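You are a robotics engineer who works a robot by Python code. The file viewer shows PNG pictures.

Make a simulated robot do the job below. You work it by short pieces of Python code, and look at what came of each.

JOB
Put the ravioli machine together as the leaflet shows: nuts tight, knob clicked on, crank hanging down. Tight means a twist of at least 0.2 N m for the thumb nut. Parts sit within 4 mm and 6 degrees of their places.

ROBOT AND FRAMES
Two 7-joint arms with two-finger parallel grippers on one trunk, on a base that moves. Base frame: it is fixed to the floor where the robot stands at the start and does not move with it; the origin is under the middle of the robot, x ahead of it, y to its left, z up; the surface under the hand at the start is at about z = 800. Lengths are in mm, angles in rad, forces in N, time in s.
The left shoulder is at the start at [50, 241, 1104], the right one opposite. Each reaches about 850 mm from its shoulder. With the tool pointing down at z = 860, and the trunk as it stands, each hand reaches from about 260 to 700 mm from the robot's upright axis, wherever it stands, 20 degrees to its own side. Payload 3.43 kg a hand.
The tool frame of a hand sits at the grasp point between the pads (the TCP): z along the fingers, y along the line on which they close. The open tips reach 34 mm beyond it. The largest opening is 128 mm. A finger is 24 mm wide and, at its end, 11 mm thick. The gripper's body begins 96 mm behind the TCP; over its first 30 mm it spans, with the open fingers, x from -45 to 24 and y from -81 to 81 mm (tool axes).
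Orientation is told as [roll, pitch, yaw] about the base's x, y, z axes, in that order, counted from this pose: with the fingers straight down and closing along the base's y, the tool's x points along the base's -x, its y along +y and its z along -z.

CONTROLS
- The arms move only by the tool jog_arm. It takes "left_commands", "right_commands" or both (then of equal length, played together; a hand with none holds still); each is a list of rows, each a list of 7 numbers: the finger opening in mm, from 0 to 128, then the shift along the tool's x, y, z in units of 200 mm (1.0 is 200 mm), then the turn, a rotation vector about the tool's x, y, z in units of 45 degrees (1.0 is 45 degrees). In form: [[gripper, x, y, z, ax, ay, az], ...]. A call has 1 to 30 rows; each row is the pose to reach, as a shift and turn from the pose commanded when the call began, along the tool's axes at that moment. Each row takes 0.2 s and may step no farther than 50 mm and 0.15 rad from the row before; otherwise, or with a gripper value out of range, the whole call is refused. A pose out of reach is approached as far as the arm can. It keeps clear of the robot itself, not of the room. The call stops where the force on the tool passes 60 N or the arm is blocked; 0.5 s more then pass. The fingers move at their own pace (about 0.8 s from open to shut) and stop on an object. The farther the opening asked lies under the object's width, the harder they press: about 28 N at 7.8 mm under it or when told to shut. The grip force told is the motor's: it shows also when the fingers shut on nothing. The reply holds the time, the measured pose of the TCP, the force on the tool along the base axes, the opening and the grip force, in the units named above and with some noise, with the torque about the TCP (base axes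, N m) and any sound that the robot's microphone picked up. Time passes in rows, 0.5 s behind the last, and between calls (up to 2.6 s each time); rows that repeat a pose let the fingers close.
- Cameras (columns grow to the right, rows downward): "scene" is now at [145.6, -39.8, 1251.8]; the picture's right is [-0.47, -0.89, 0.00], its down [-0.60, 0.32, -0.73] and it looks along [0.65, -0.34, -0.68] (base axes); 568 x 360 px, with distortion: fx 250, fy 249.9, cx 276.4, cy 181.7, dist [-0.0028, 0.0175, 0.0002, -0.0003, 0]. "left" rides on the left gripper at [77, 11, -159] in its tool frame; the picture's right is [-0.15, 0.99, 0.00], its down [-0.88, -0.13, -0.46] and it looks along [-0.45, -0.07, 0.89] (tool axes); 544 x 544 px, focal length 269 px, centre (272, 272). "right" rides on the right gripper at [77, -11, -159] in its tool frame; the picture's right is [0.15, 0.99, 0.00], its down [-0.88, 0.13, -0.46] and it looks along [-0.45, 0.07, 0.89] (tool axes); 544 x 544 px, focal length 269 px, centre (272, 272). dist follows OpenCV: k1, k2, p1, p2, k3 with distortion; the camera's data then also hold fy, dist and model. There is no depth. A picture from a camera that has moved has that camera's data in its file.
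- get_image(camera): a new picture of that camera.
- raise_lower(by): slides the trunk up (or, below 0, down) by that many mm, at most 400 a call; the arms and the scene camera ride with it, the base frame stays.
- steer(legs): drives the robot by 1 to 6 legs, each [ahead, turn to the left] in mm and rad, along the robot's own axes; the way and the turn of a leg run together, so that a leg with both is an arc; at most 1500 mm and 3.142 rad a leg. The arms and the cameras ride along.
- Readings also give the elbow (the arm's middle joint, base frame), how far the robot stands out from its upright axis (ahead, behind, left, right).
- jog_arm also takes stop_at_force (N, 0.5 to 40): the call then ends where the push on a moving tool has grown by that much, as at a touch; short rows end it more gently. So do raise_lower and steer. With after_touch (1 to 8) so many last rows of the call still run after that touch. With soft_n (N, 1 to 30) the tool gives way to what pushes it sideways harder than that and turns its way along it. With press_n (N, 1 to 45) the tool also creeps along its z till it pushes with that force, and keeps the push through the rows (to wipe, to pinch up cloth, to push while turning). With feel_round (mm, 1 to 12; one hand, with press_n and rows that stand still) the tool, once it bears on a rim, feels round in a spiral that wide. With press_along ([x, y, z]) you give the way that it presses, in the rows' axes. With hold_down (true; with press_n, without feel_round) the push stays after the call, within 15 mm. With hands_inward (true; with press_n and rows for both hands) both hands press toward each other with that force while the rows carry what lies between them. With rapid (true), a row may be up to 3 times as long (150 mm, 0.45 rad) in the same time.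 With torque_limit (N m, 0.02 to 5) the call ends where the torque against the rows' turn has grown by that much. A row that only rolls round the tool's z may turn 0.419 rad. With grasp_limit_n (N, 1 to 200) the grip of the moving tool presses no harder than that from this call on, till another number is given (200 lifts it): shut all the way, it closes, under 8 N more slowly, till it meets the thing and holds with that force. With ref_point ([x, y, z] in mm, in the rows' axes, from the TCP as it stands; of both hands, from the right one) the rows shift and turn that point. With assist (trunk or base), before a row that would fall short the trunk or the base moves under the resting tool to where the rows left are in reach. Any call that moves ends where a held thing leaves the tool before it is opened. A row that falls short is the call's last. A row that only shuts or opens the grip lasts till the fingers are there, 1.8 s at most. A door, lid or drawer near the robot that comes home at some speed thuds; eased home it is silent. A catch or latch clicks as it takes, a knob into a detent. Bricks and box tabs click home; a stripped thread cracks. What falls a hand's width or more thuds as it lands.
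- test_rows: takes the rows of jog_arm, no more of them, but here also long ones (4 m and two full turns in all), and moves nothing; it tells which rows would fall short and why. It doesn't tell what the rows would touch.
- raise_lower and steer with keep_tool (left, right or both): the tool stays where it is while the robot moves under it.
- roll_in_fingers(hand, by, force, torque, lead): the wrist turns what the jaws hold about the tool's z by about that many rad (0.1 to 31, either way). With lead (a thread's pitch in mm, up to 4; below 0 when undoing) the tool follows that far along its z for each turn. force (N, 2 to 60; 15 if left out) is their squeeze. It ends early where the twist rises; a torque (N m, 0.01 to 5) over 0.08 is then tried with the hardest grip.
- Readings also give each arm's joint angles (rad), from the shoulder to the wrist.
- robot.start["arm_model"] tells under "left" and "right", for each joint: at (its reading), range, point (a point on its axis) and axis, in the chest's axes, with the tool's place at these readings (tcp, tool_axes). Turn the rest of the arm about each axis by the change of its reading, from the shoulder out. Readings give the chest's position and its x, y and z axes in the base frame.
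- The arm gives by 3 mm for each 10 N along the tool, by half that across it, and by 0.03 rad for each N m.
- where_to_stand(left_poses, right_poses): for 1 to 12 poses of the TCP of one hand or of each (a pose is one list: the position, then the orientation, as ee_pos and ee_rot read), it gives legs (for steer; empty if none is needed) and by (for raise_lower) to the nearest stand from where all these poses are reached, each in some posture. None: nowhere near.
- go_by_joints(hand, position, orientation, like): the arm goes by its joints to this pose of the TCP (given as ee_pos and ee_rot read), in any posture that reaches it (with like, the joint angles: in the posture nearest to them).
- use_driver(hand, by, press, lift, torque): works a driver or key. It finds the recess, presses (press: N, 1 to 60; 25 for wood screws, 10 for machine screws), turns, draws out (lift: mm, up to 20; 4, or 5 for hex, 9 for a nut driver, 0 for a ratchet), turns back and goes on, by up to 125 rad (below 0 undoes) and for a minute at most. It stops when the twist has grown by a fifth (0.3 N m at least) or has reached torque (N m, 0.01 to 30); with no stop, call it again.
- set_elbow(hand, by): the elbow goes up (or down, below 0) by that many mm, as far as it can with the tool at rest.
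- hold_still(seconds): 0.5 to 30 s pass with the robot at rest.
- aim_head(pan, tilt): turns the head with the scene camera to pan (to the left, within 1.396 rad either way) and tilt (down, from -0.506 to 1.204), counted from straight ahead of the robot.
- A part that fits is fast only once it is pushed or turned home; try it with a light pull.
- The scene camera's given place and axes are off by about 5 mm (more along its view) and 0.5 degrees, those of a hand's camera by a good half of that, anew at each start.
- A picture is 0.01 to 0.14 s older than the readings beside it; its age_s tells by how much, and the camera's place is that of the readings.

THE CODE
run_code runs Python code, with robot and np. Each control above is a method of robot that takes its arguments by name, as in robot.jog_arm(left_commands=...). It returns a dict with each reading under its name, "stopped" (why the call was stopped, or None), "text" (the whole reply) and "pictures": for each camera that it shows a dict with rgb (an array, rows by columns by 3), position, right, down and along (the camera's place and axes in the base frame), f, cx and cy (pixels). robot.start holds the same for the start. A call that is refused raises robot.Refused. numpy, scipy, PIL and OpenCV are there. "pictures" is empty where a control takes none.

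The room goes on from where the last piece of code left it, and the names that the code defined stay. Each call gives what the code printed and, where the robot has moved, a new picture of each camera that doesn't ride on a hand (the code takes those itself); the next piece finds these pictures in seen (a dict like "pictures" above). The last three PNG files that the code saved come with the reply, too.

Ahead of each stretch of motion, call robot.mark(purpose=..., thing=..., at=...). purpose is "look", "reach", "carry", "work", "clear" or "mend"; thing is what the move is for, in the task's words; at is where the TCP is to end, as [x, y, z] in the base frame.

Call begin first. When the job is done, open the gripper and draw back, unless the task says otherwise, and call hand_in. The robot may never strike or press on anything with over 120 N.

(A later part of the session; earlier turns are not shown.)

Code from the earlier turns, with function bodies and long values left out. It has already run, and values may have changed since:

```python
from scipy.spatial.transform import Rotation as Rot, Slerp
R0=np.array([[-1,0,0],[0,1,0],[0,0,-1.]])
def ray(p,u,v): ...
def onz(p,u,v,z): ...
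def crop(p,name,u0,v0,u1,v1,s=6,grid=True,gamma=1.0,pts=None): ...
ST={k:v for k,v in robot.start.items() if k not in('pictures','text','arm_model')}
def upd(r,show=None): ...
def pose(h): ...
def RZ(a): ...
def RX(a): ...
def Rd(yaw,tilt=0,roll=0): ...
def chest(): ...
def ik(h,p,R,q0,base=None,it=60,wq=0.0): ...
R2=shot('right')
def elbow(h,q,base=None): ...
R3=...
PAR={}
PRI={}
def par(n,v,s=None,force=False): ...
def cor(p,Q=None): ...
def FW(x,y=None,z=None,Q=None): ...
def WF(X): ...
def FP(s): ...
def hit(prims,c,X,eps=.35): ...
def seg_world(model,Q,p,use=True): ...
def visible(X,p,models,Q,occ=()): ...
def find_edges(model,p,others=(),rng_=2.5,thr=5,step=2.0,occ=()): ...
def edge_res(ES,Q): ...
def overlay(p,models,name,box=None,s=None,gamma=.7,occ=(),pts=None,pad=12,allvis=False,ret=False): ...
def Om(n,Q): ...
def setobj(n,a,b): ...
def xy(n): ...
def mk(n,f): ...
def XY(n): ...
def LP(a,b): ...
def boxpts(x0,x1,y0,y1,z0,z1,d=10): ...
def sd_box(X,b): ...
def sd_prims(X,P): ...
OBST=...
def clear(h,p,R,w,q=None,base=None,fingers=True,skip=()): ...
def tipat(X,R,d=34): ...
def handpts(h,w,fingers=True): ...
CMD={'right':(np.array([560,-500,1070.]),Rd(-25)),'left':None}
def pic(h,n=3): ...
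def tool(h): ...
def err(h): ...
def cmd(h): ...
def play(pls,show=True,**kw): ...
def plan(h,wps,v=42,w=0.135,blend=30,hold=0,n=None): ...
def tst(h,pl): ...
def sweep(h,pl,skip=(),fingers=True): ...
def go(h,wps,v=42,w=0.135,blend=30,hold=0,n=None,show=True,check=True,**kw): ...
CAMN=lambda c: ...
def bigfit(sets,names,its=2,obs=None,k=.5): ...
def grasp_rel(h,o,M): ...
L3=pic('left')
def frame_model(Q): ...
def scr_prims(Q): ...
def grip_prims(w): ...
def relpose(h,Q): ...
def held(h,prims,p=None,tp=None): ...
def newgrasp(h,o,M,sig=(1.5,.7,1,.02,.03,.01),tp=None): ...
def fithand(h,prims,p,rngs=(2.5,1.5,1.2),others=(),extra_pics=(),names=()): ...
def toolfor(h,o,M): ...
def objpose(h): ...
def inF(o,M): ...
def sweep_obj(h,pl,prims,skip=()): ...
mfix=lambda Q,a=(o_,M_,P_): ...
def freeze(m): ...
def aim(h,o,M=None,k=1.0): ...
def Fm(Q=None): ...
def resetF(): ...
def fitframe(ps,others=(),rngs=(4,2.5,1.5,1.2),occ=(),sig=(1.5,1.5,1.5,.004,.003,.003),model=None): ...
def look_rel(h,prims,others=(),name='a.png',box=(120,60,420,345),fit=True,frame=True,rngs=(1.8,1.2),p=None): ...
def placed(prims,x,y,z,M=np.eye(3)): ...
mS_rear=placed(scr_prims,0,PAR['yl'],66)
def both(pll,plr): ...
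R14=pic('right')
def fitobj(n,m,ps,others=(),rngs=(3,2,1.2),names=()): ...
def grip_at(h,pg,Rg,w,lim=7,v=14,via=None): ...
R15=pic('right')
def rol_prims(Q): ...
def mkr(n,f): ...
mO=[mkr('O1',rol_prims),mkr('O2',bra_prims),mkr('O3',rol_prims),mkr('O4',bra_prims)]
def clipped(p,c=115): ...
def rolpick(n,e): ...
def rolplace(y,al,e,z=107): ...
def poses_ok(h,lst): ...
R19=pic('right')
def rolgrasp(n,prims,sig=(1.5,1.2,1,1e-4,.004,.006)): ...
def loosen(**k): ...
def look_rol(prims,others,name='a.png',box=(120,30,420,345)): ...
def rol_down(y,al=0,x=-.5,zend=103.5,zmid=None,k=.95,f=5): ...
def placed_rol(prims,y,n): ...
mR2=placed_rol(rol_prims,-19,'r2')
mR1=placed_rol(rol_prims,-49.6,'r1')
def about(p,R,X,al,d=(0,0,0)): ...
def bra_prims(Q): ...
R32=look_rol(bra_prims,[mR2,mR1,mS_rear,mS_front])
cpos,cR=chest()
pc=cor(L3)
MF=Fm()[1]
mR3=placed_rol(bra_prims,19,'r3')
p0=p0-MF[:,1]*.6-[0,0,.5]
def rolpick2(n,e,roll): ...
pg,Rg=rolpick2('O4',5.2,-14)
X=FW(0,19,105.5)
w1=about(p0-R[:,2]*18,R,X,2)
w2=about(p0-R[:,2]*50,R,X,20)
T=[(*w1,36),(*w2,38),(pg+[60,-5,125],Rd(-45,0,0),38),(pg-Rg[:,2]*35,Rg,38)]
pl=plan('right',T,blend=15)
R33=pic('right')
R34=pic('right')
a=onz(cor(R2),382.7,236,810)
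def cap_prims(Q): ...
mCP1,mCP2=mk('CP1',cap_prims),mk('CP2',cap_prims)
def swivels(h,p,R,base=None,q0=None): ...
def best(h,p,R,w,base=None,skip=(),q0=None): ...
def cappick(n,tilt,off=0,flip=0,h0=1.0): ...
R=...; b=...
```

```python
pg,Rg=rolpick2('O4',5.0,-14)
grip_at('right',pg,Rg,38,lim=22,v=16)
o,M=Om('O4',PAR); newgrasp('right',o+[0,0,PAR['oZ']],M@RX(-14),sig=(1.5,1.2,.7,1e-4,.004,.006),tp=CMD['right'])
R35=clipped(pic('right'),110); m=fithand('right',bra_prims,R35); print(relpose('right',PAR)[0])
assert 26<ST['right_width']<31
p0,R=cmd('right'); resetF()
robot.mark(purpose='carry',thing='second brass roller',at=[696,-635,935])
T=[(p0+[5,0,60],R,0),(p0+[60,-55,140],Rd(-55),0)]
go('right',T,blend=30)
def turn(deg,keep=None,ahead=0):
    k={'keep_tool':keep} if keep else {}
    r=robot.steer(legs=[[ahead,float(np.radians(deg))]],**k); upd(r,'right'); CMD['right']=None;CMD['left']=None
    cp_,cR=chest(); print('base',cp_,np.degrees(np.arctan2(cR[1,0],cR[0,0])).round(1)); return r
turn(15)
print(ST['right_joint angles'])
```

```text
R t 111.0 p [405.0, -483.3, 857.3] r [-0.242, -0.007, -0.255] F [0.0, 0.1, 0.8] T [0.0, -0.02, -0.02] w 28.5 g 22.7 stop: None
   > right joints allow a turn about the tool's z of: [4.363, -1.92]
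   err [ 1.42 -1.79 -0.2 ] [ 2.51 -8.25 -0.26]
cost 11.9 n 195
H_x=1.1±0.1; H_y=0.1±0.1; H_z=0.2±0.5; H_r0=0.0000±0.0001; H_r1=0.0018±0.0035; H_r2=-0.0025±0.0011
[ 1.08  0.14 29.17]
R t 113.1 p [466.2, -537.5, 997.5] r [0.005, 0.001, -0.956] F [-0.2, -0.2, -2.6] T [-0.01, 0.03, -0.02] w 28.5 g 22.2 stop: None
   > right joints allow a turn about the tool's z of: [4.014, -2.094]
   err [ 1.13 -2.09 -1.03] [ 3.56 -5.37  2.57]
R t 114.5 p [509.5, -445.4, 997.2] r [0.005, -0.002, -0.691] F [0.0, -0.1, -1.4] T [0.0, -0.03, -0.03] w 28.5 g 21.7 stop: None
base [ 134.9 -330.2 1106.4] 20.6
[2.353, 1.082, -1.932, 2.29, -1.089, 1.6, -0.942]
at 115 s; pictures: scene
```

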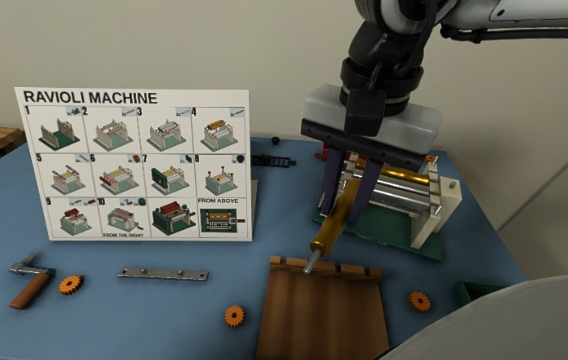

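```python
def cmd(h):
    if CMD[h] is None:
        p,R=tool(h); p2,R2_=pose(h)
        CMD[h]=((p+p2)/2,Rot.from_matrix([R,R2_]).mean().as_matrix())
    return CMD[h]
resetF(); MF=Fm()[1]; p0,R=cmd('right'); al=-35
pt,Rt=toolfor('right',FW(1.2,49.6,131),MF@RX(al))
T=[(pt+[-50,30,42],Rot.from_rotvec(MF[:,0]*np.radians(15)).as_matrix()@Rt,0),(pt,Rt,0)]
pl=plan('right',T,blend=30); print(al,len(pl),sweep('right',pl),sweep_obj('right',pl[:-2],bra_prims),tst('right',pl))
print(clear('right',*toolfor('right',FW(0,49.6,109),MF@RX(al)),28),clear('right',*toolfor('right',FW(0,49.6,109),MF@RX(al)),35))
go('right',T,blend=30)
loosen(H_r1=.008,H_x=2)
R36=look_rol(bra_prims,[mR3,mR2,mR1,mS_rear])
```

```text
-35 15 {'leaflet': 166.6, 'lstand': 211.7, 'frame': 45.3, 'wall': 39.6, 'table': 119.8, 'r2': 40.0, 'r1': 41.3, 'r3': 19.3} {'leaflet': 140.0, 'lstand': 198.2, 'frame': 22.3, 'wall': 236.6, 'table': 134.5, 'r2': 31.2, 'r1': 29.7, 'r3': 15.5} every row is in reach
{'leaflet': 244.2, 'lstand': 303.1, 'frame': 52.5, 'wall': 39.3, 'table': 89.8, 'r2': 32.6, 'r1': 62.4, 'r3': 3.0} {'leaflet': 244.2, 'lstand': 302.8, 'frame': 52.5, 'wall': 39.3, 'table': 87.7, 'r2': 30.5, 'r1': 60.0, 'r3': 3.0}
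R t 118.0 p [694.9, -637.0, 954.4] r [-0.61, -0.004, -2.092] F [-0.9, 0.3, -2.4] T [-0.07, -0.01, -0.01] w 28.5 g 22.6 stop: None
   > right joints allow a turn about the tool's z of: [3.84, -2.094]
   err [-0.02  2.24 -0.65] [-1.83  0.94  4.66]
cost 13.9 n 182
H_x=1.1±0.1; H_y=0.2±0.1; H_z=0.7±0.5; H_r0=0.0000±0.0001; H_r1=0.0037±0.0057; H_r2=0.0023±0.0011
frame shift [ 0.   -0.27  0.18 -0.2  -1.72  1.99] med res [(608, np.float64(0.19))]
part in frame [ -0.88  48.   129.74] ends [-81.88  48.02 129.32] [ 80.12  47.98 130.17]
a.png box (120, 30, 420, 345) s 4
at 118 s; pictures: scene, a.png
```

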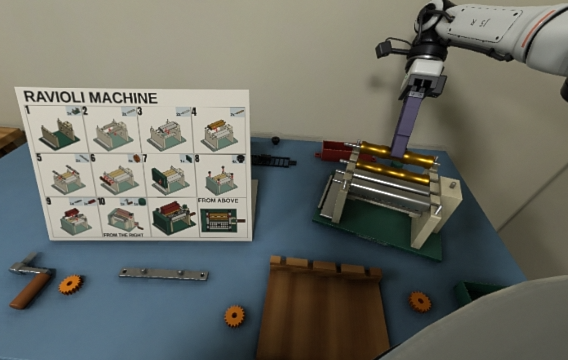

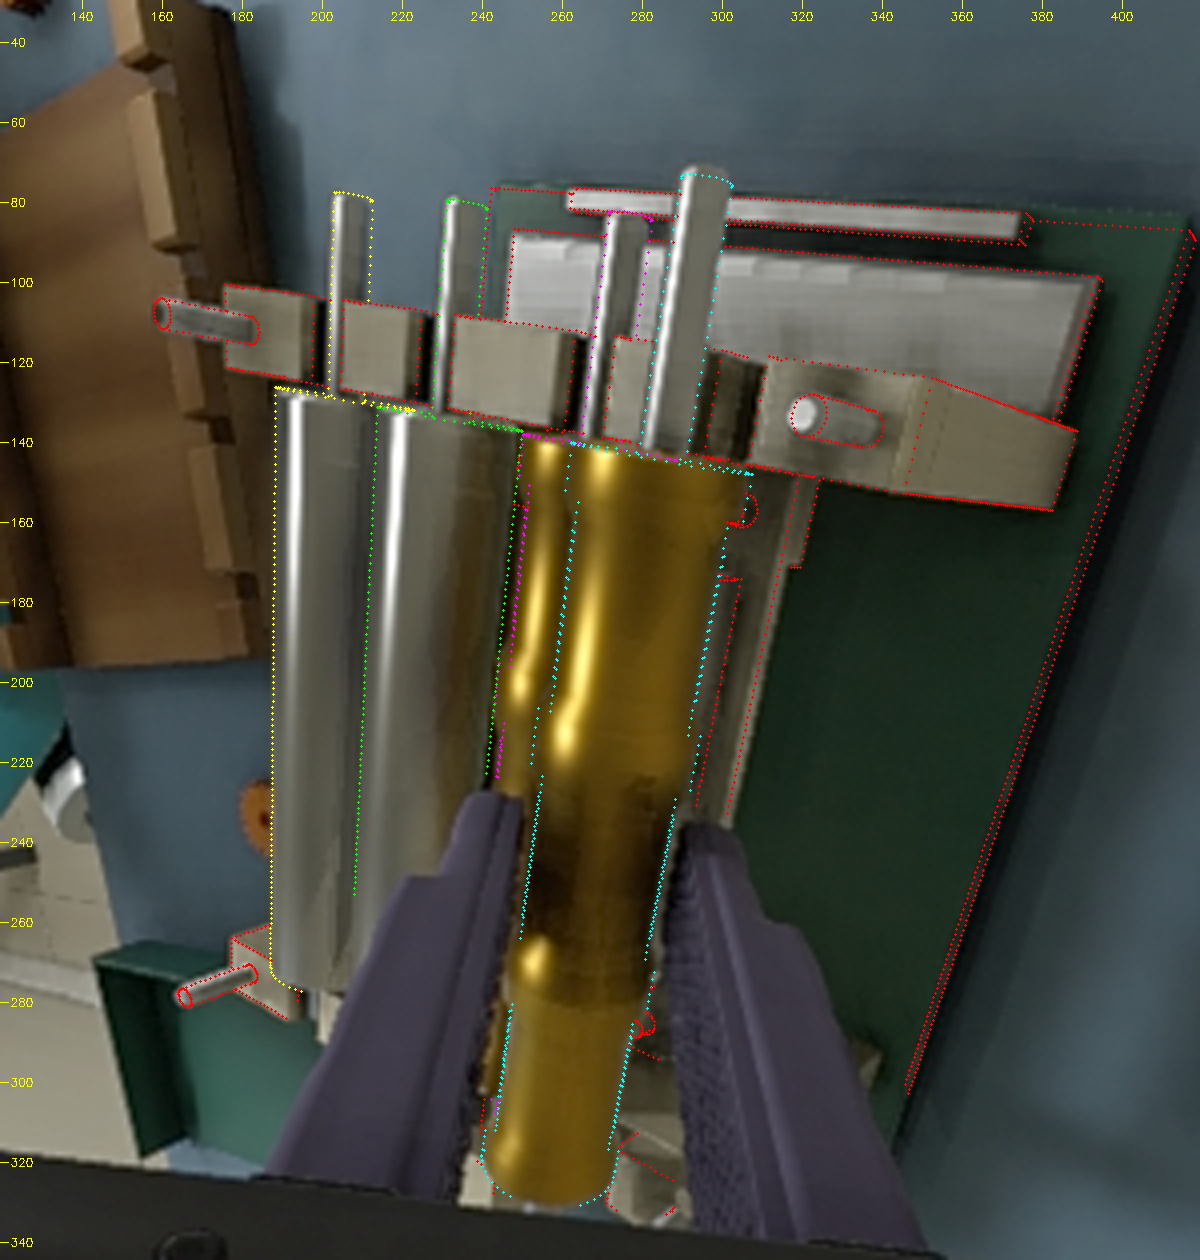

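```python
PAR['H_r1']=0
rol_down(48.7,al=al,x=-.2,zend=108.2,zmid=127,f=4)
R37=look_rol(bra_prims,[mR3,mR2,mR1,mS_rear])
```

```text
R t 120.0 p [694.6, -636.8, 932.7] r [-0.611, 0.005, -2.093] F [0.2, 1.4, -2.4] T [0.03, -0.06, 0.06] w 28.5 g 21.9 stop: None
   > right joints allow a turn about the tool's z of: [3.84, -2.094]
   err [-0.47  1.71  0.34] [-2.12  1.47  4.32]
cost 15.4 n 209
H_x=1.3±0.1; H_y=0.3±0.1; H_z=-0.1±0.4; H_r0=0.0000±0.0001; H_r1=0.0123±0.0051; H_r2=-0.0000±0.0010
frame shift [ 0.13 -0.93  1.28  0.5  -4.4  -2.2 ] med res [(635, np.float64(0.26))]
part in frame [ -0.32  48.56 108.86] ends [-81.3   49.04 110.07] [ 80.67  48.08 107.65]
a.png box (120, 30, 420, 345) s 4
at 120 s; pictures: scene, a.png
```

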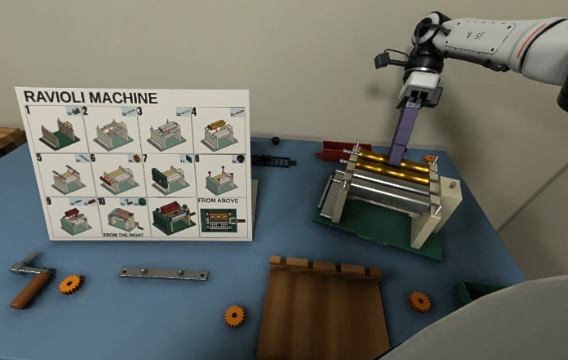

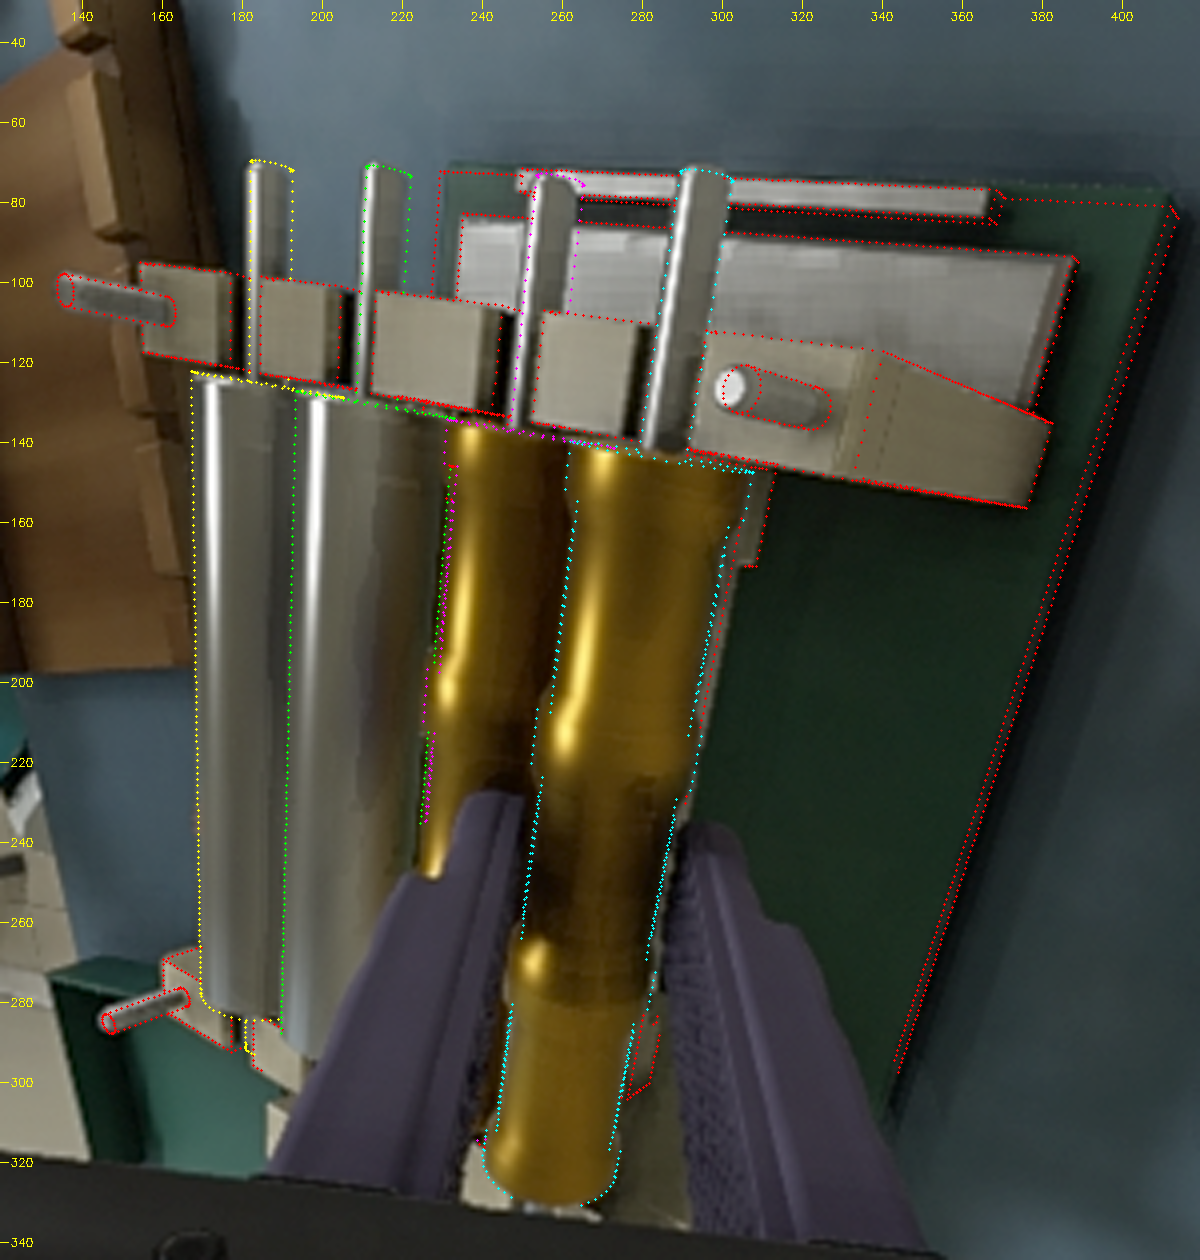

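```python
mR4=placed_rol(bra_prims,49.6,'r4'); OBST['r4']=mR4
p0,R=cmd('right')
robot.mark(purpose='clear',thing='second brass roller',at=list(p0-R[:,2]*45))
play({'right':[(p0,R,37)]})
R38=pic('right'); resetF(); fitframe([R38],[mR1,mR2,mR3,mR4]); overlay(R38,[frame_model,mR4,mR3],'a.png',box=(120,30,420,345)); resetF()
PAR['cT']=6.5
pg,Rg=cappick('CP1',0,0,-180)
X=FW(0,49.6,105.5); w1=about(p0-R[:,2]*18,R,X,2); w2=about(p0-R[:,2]*50,R,X,22)
T=[(*w1,37),(*w2,37),(np.array([570,-400,1010.]),Rd(-110),32),(pg+[0,-20,115],Rg,30),(pg+[0,0,30],Rg,30)]
pl=plan('right',T,blend=25); print(len(pl),sweep('right',pl),tst('right',pl)); print(tst('right',plan('right',T+[(pg,Rg,30)],blend=15)))
```

```text
R t 121.0 p [694.6, -636.9, 932.7] r [-0.611, 0.005, -2.093] F [-0.3, -0.3, -0.3] T [0.0, -0.03, 0.01] w 37.4 g 0.1 stop: None
   > right joints allow a turn about the tool's z of: [3.84, -2.094]
   err [-0.45  1.61  0.32] [-2.16  1.25  4.26]
frame shift [-0.12 -0.86  1.15  0.66 -1.15 -2.53] med res [(710, np.float64(0.24))]
a.png box (120, 30, 420, 345) s 4
20 {'leaflet': 51.5, 'lstand': 51.1, 'frame': 35.2, 'wall': 38.5, 'table': 30.0, 'r2': 38.8, 'r1': 44.1, 'r3': 11.7, 'r4': 5.1} every row is in reach
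every row is in reach
at 121 s; pictures: scene, a.png
```

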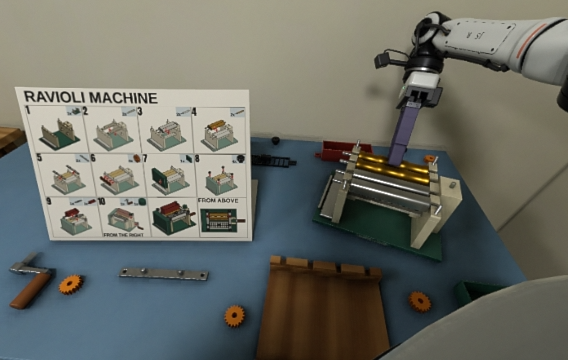

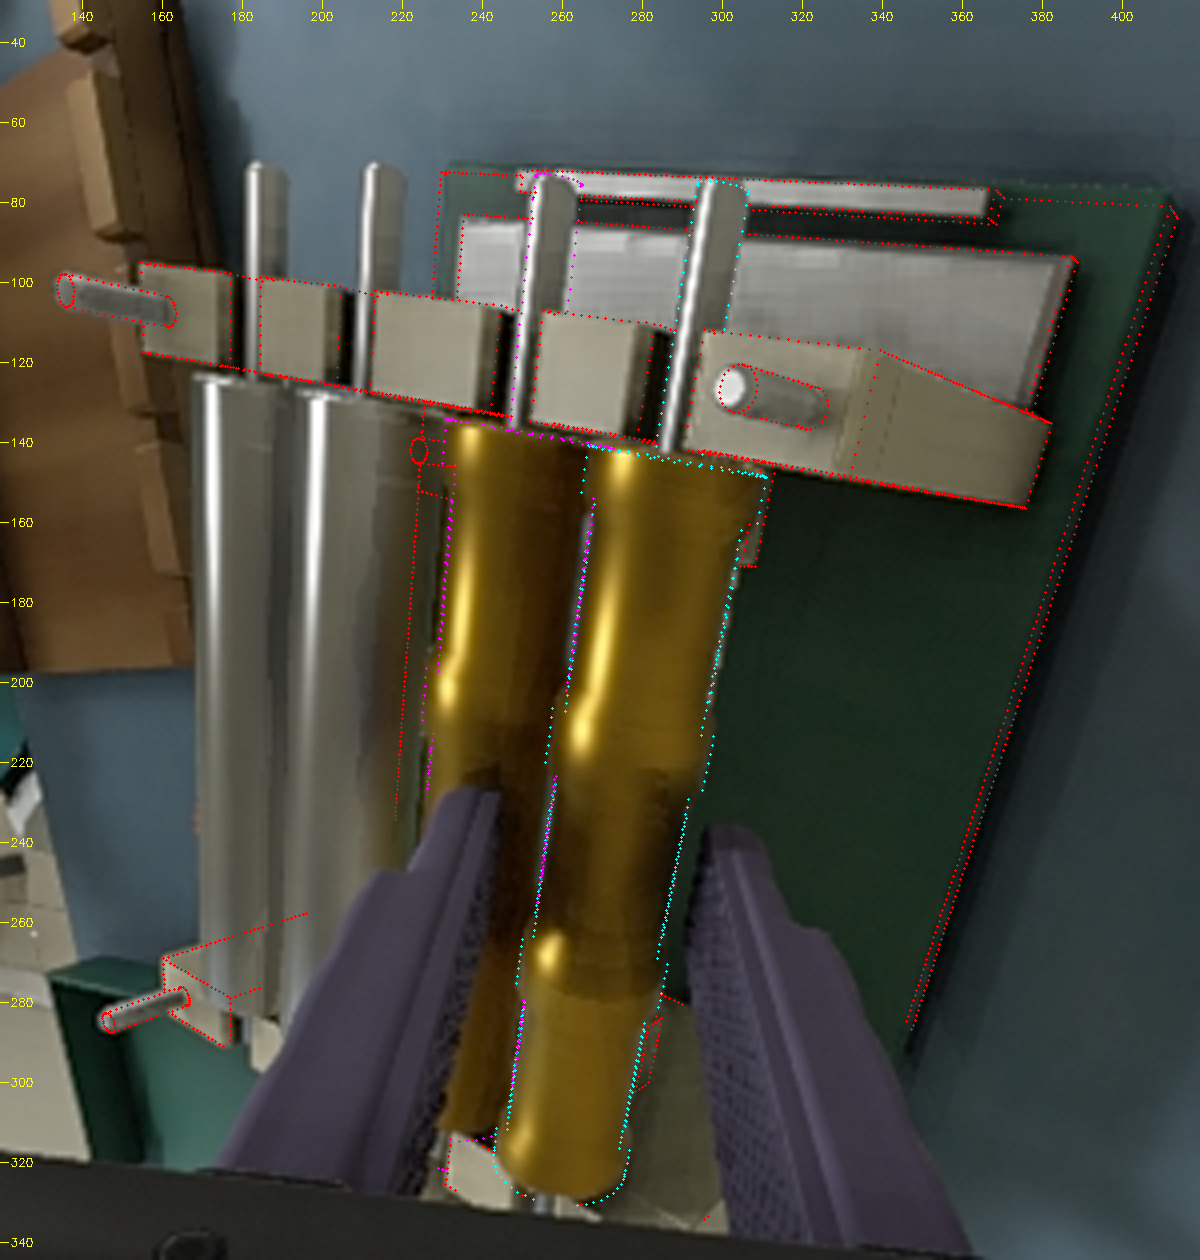

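```python
robot.mark(purpose='reach',thing='cap bar',at=list(pg))
go('right',T,blend=25)
R39=pic('right'); S5=pic('scene')
def cap_prims(Q):
    g=type('o',(),Q); return [('b',-g.cL,g.cL,-g.cW,g.cW,0,g.cT,'nobot'),('c',2,-g.ch,0,g.chr,0,g.cT,'hole'),('c',2,g.ch,0,g.chr,0,g.cT,'hole'),('c',2,-g.cp,0,2.7,g.cT,g.cT+g.cpl,'no'),('c',2,g.cp,0,2.7,g.cT,g.cT+g.cpl,'no')]
par('chr',3.4,.5); mCP1,mCP2=mk('CP1',cap_prims),mk('CP2',cap_prims); PRI['cT']=(6.5,1.5);PRI['ch']=(73.8,.3)
fitobj('CP1',mCP1,[clipped(R39,130)],names=['cT','cW','cL','ch','chr'],rngs=(3,2,1.2)); overlay(R39,[mCP1],'a.png',pad=40)
crop(S5,'b.png',105,255,220,295,12,gamma=.7)
```

```text
R t 125.4 p [536.2, -139.7, 864.6] r [-0.005, -0.001, -1.756] F [0.0, -0.5, 1.0] T [0.02, -0.01, -0.01] w 30.1 g 0.1 stop: None
   > right joints allow a turn about the tool's z of: [2.967, -3.316]
   err [-0.86  3.29  0.48] [ 1.69  4.16 -0.71]
cost 9.9 n 259
CP1_x=537.0±0.1; CP1_y=-138.3±0.3; CP1_yaw=1.3960±0.0010; cT=8.6±0.8; cW=8.1±0.1; cL=82.8±0.4; ch=74.1±0.3; chr=3.4±0.1
a.png box (210, 86, 337, 356) s 5
at 125 s; pictures: scene, a.png, b.png
```

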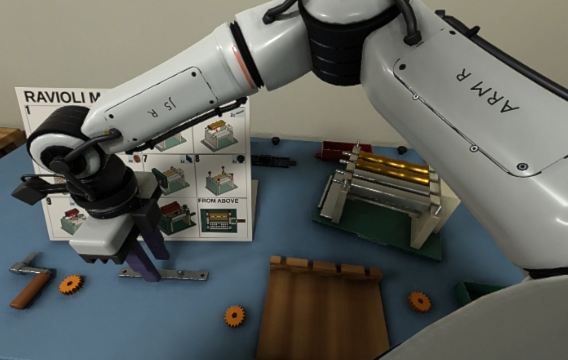

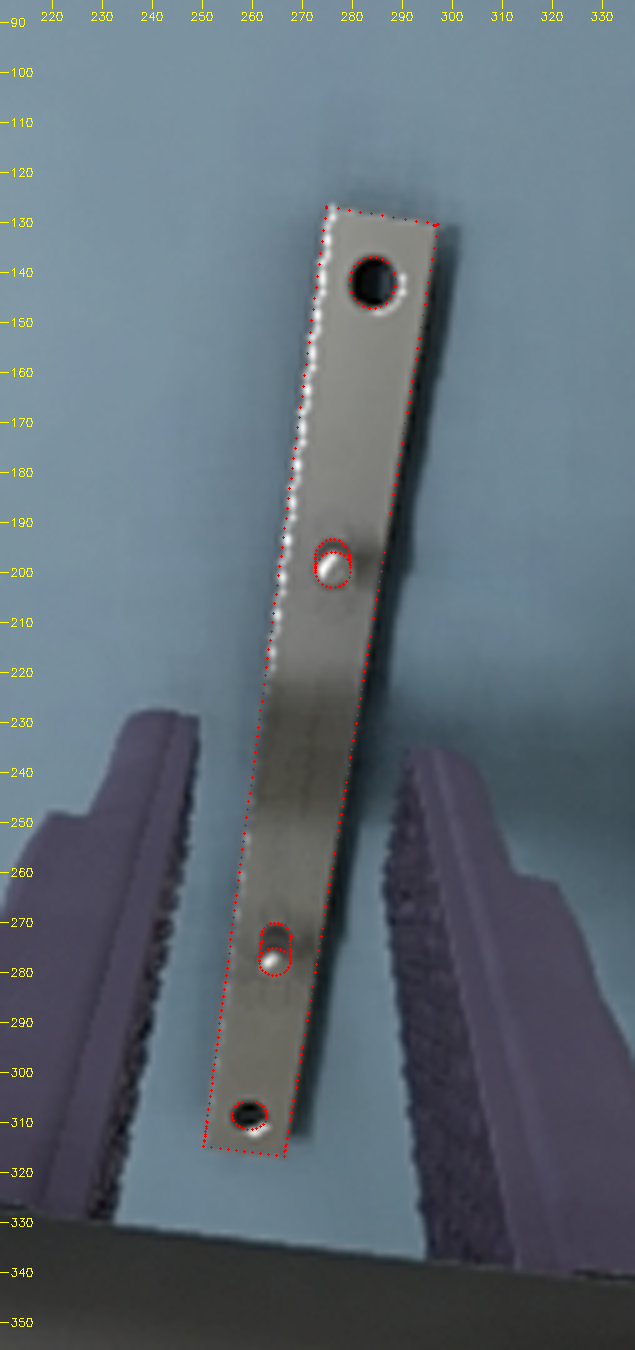

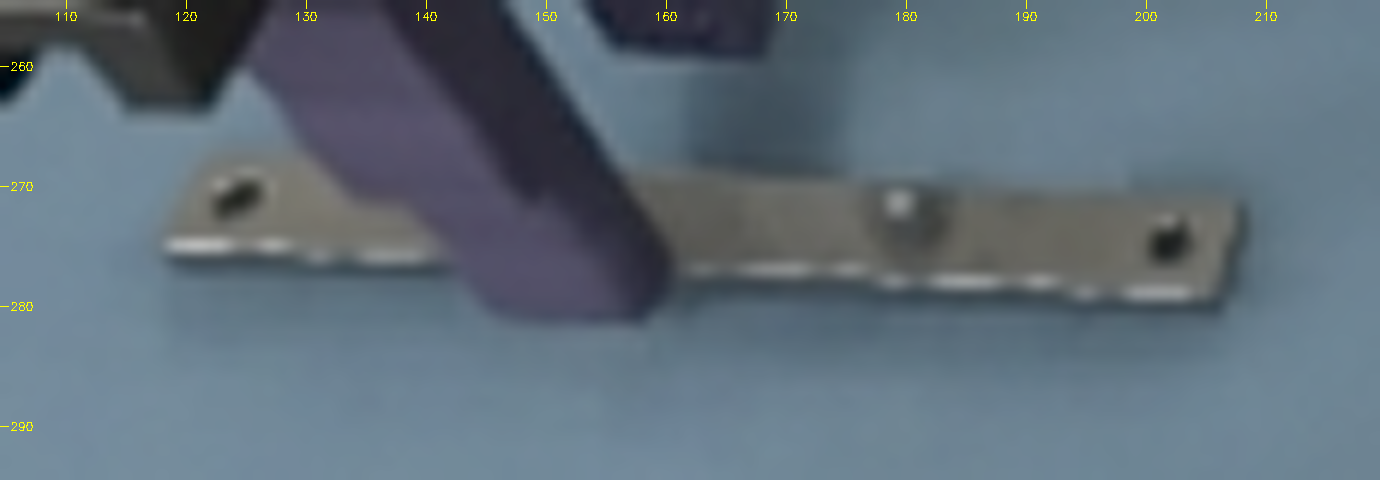

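```python
PAR['cT']=8.0; PAR['ch']=73.9; fitobj('CP1',mCP1,[clipped(R39,130)],rngs=(1.5,1.2))
pg,Rg=cappick('CP1',0,0,-180,h0=1.6); pg=pg-np.r_[err('right')[0][:2]*.6,0]
grip_at('right',pg,Rg,30,lim=7.5)
o,M=Om('CP1',PAR); newgrasp('right',o,M@RZ(180),sig=(2,1.5,.7,.005,.004,.01)); R40=pic('right'); m=fithand('right',cap_prims,clipped(R40,130)); overlay(R40,[m],'a.png',pad=30); print(relpose('right',PAR))
resetF(); MF=Fm()[1]; MC=MF@RZ(90); XW=(PAR['xi']+PAR['xo'])/2; p0,R=cmd('right')
pt,Rt=toolfor('right',FW(XW,0,142),MC)
T=[(p0+[0,-10,80],R,0),(np.array([540,-380,1020.]),Rd(-60),0),(pt+[0,0,35],Rt,0),(pt,Rt,0)]
pl=plan('right',T,blend=40); print(len(pl),sweep('right',pl),sweep_obj('right',pl[:-1],cap_prims),tst('right',pl))
```

```text
cost 11.3 n 254
CP1_x=537.1±0.1; CP1_y=-138.2±0.1; CP1_yaw=1.3960±0.0010
R t 127.9 p [536.3, -140.5, 835.0] r [-0.005, -0.003, -1.749] F [0.7, -1.0, -0.9] T [0.01, 0.01, 0.0] w 15.7 g 7.0 stop: None
   > right joints allow a turn about the tool's z of: [2.967, -3.316]
   err [-0.34  1.6  -0.35] [-1.74  6.16 -1.7 ]
cost 5.8 n 191
H_x=-1.1±0.1; H_y=0.1±0.1; H_z=-0.2±0.3; H_r0=0.0000±0.0050; H_r1=-0.0008±0.0035; H_r2=-0.0026±0.0010
a.png box (222, 93, 329, 360) s 5
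(array([-0.69,  0.06, 35.06]), array([[-1.  ,  0.  , -0.  ],
       [ 0.  ,  1.  , -0.01],
       [ 0.  , -0.01, -1.  ]]))
18 {'leaflet': 59.5, 'lstand': 60.1, 'frame': 15.2, 'wall': 249.9, 'table': 10.9, 'r2': 23.3, 'r1': 37.9, 'r3': 23.6, 'r4': 38.9} {'leaflet': 59.8, 'lstand': 60.5, 'frame': 19.0, 'wall': 231.7, 'table': 9.6, 'r2': 32.2, 'r1': 32.2, 'r3': 32.3, 'r4': 32.3} right hand would fall short: row 16 (row 16: joint 6 at its end (1 is at the shoulder); short by 27.0 mm and 0.052 rad; another posture of the arm reaches the last pose; with assist the robot looks for a place from which the rows are in reach)
at 128 s; pictures: scene, a.png
```

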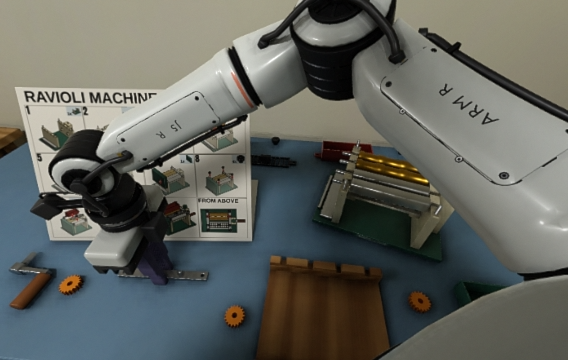

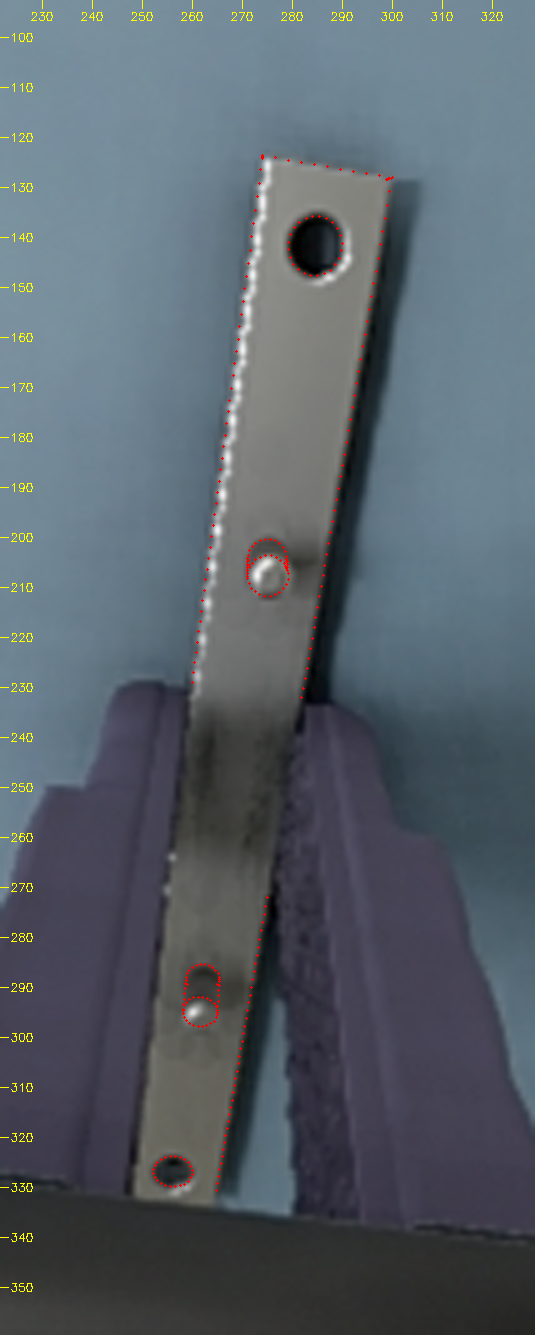

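```python
T=[(p0+[0,-10,80],R,0),(np.array([530,-380,995.]),Rd(-60),0),(pt+[0,5,16],Rt,0),(pt,Rt,0)]
pl=plan('right',T,blend=40); t=tst('right',pl); print(len(pl),sweep('right',pl),sweep_obj('right',pl[:-1],cap_prims),t)
print(sweep_obj('right',plan('right',T,blend=40,n=80)[:-10],cap_prims))
if 'every' in t:
    robot.mark(purpose='carry',thing='cap bar',at=list(pt-[0,0,21]))
    go('right',T,blend=40,grasp_limit_n=15)
    ROL=[mR1,mR2,mR3,mR4]
    def look_cap(name='a.png',others=(),box=(120,60,420,345),p=None):
        p=p or pic('right'); resetF(); m=fithand('right',cap_prims,clipped(p,140),rngs=(2,1.2)); fitframe([p],[freeze(m),*ROL,*others])
        o,M,_=m(PAR); print('holes',WF(o+M@[-PAR['ch'],0,0]),WF(o+M@[PAR['ch'],0,0])); overlay(p,[frame_model,m,*ROL,*others],name,box=box); return p
    R41=look_cap(); print(ST['right_joint angles'])
```

```text
17 {'leaflet': 59.5, 'lstand': 60.1, 'frame': 15.2, 'wall': 250.4, 'table': 11.1, 'r2': 23.3, 'r1': 37.9, 'r3': 23.6, 'r4': 38.9} {'leaflet': 59.8, 'lstand': 60.5, 'frame': 18.6, 'wall': 232.5, 'table': 9.8, 'r2': 31.7, 'r1': 31.8, 'r3': 31.8, 'r4': 31.8} every row is in reach
{'leaflet': 59.6, 'lstand': 60.4, 'frame': 29.4, 'wall': 261.2, 'table': 1.3, 'r2': 38.1, 'r1': 38.2, 'r3': 38.3, 'r4': 39.5}
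R t 131.7 p [596.4, -671.1, 976.8] r [-0.009, -0.004, -0.525] F [0.6, 0.4, -1.5] T [-0.01, -0.03, 0.02] w 15.9 g 13.6 stop: None
   > right joints allow a turn about the tool's z of: [4.887, -1.047]
   err [-0.37  0.66  1.07] [-2.86  0.73  2.46]
cost 11.8 n 178
H_x=-1.0±0.1; H_y=0.1±0.1; H_z=-0.8±0.4; H_r0=-0.0002±0.0050; H_r1=0.0007±0.0036; H_r2=-0.0051±0.0011
frame shift [-0.38  0.04  2.63  2.54  2.51 -1.9 ] med res [(475, np.float64(0.34))]
holes [ 80.63 -74.44 141.17] [ 80.27  73.36 140.69]
a.png box (120, 60, 420, 345) s 4
[2.253, 1.665, -1.843, 1.965, -1.471, 1.976, -1.93]
at 132 s; pictures: scene, a.png
```

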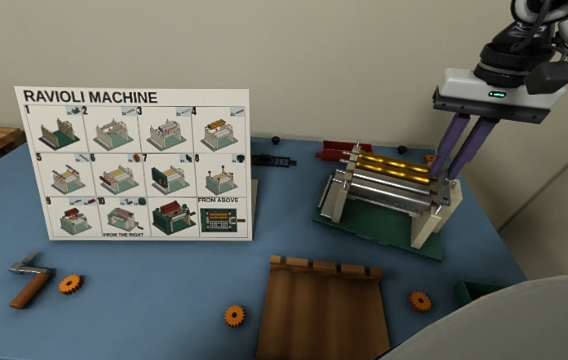

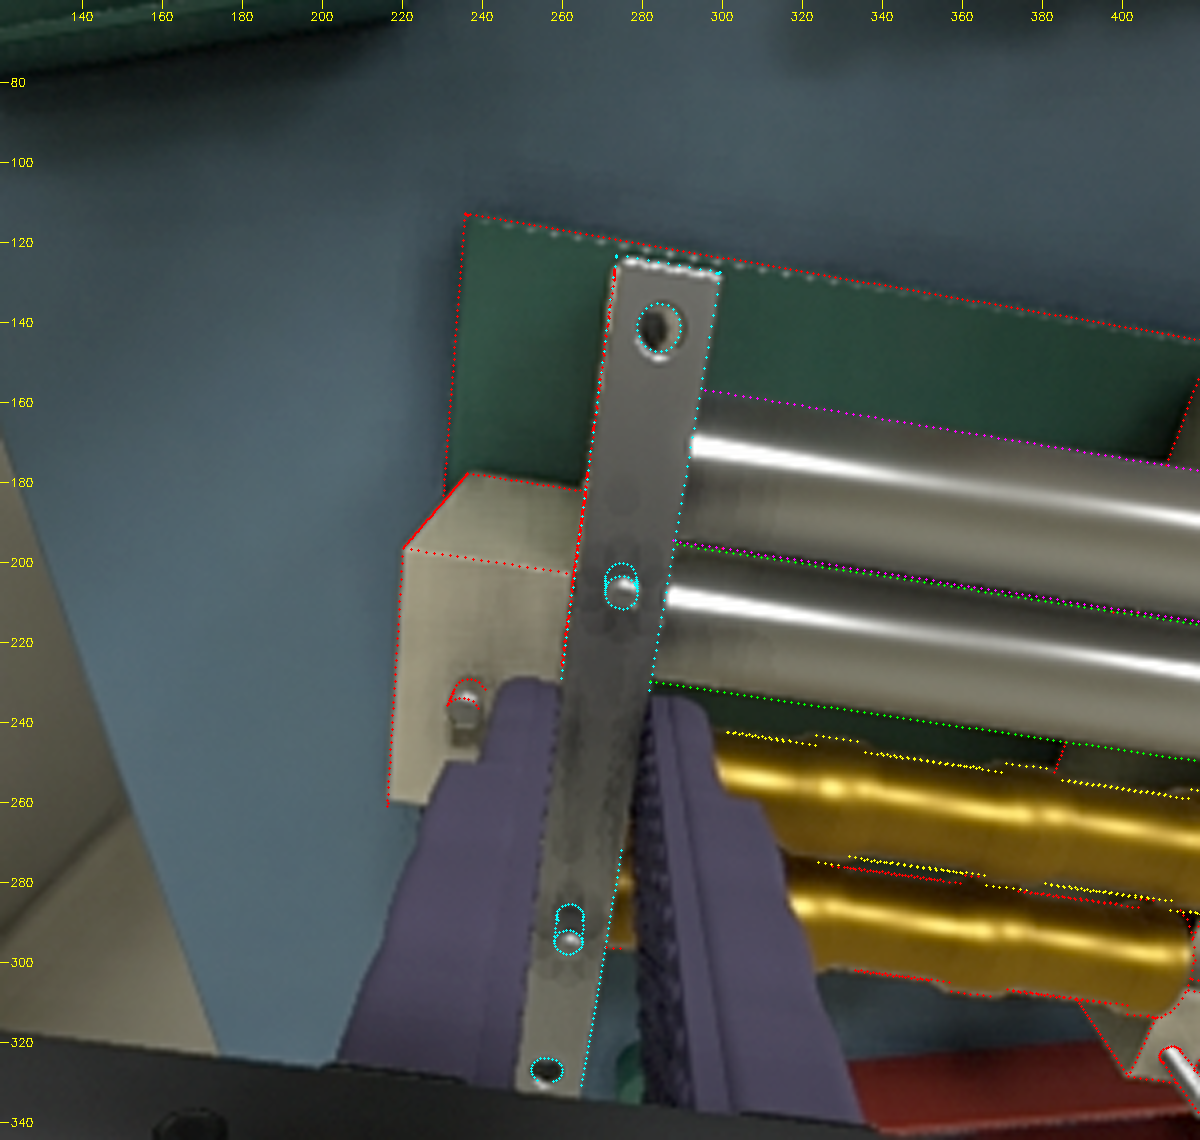

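```python
MC=Fm()[1]@RZ(90); PAR['H_z']=-.2
a1=aim('right',FW(XW,0,138),MC); a2=aim('right',FW(XW,0,121.3),MC)
go('right',[(*a1,0),(*a2,0)],v=2.5,blend=1,stop_at_force=3)
R42=look_cap()
```

```text
R t 133.8 p [597.8, -672.2, 958.1] r [-0.011, -0.002, -0.527] F [-0.5, -0.1, -1.9] T [-0.03, -0.03, -0.01] w 15.9 g 13.6 stop: None
   > right joints allow a turn about the tool's z of: [4.887, -1.047]
   err [ 0.2   0.64 -0.09] [-1.06  4.28  3.2 ]
cost 13.5 n 169
H_x=-1.0±0.1; H_y=0.2±0.1; H_z=-0.4±0.4; H_r0=-0.0000±0.0050; H_r1=0.0003±0.0037; H_r2=-0.0056±0.0013
frame shift [-0.21  0.56  1.21  2.14  2.93  0.45] med res [(493, np.float64(0.3))]
holes [ 80.99 -73.34 122.28] [ 80.76  74.46 121.68]
a.png box (120, 60, 420, 345) s 4
at 134 s; pictures: scene, a.png
```

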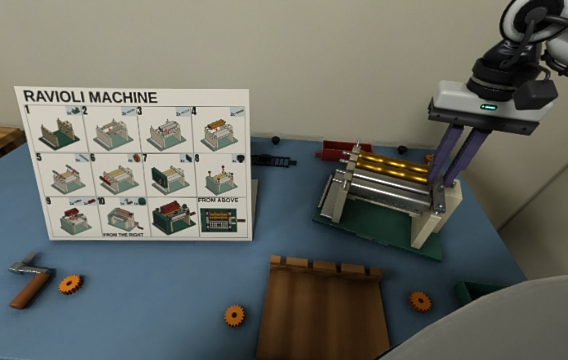

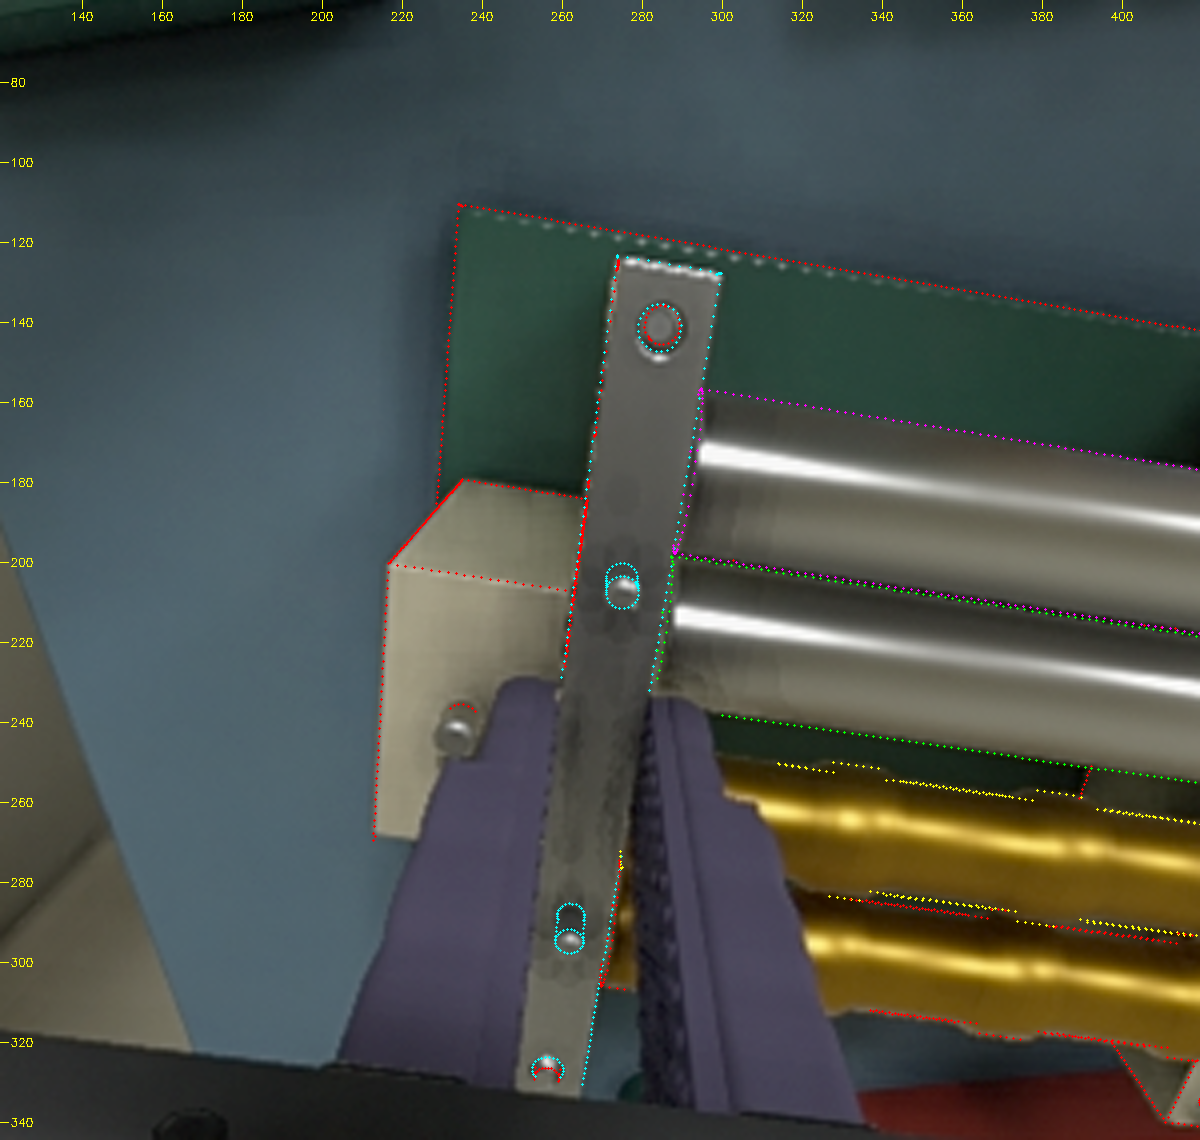

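```python
p0,R=cmd('right')
robot.mark(purpose='clear',thing='cap bar',at=list(p0+[0,0,20]))
play({'right':[(p0,R,21)]})
mCR=placed(cap_prims,XW,0,PAR['hw'],RZ(90)); OBST['capR']=mCR
R43=pic('right'); S6=pic('scene'); resetF(); fitframe([R43],[mCR,*ROL]); overlay(R43,[frame_model,mCR],'a.png',box=(190,100,340,345)); resetF()
overlay(S6,[mCR],'b.png',pad=25)
```

```text
R t 134.7 p [597.7, -672.2, 958.2] r [-0.009, -0.002, -0.527] F [1.2, -0.3, -0.2] T [-0.02, 0.0, -0.03] w 20.7 g 0.1 stop: None
   > right joints allow a turn about the tool's z of: [4.887, -1.047]
   err [0.05 0.57 0.03] [-0.76  3.9   2.99]
frame shift [-0.4   0.11  1.8  -0.66  4.96 -1.28] med res [(631, np.float64(0.37))]
a.png box (190, 100, 340, 345) s 5
b.png box (403, 133, 467, 243) s 12
at 135 s; pictures: scene, a.png, b.png
```

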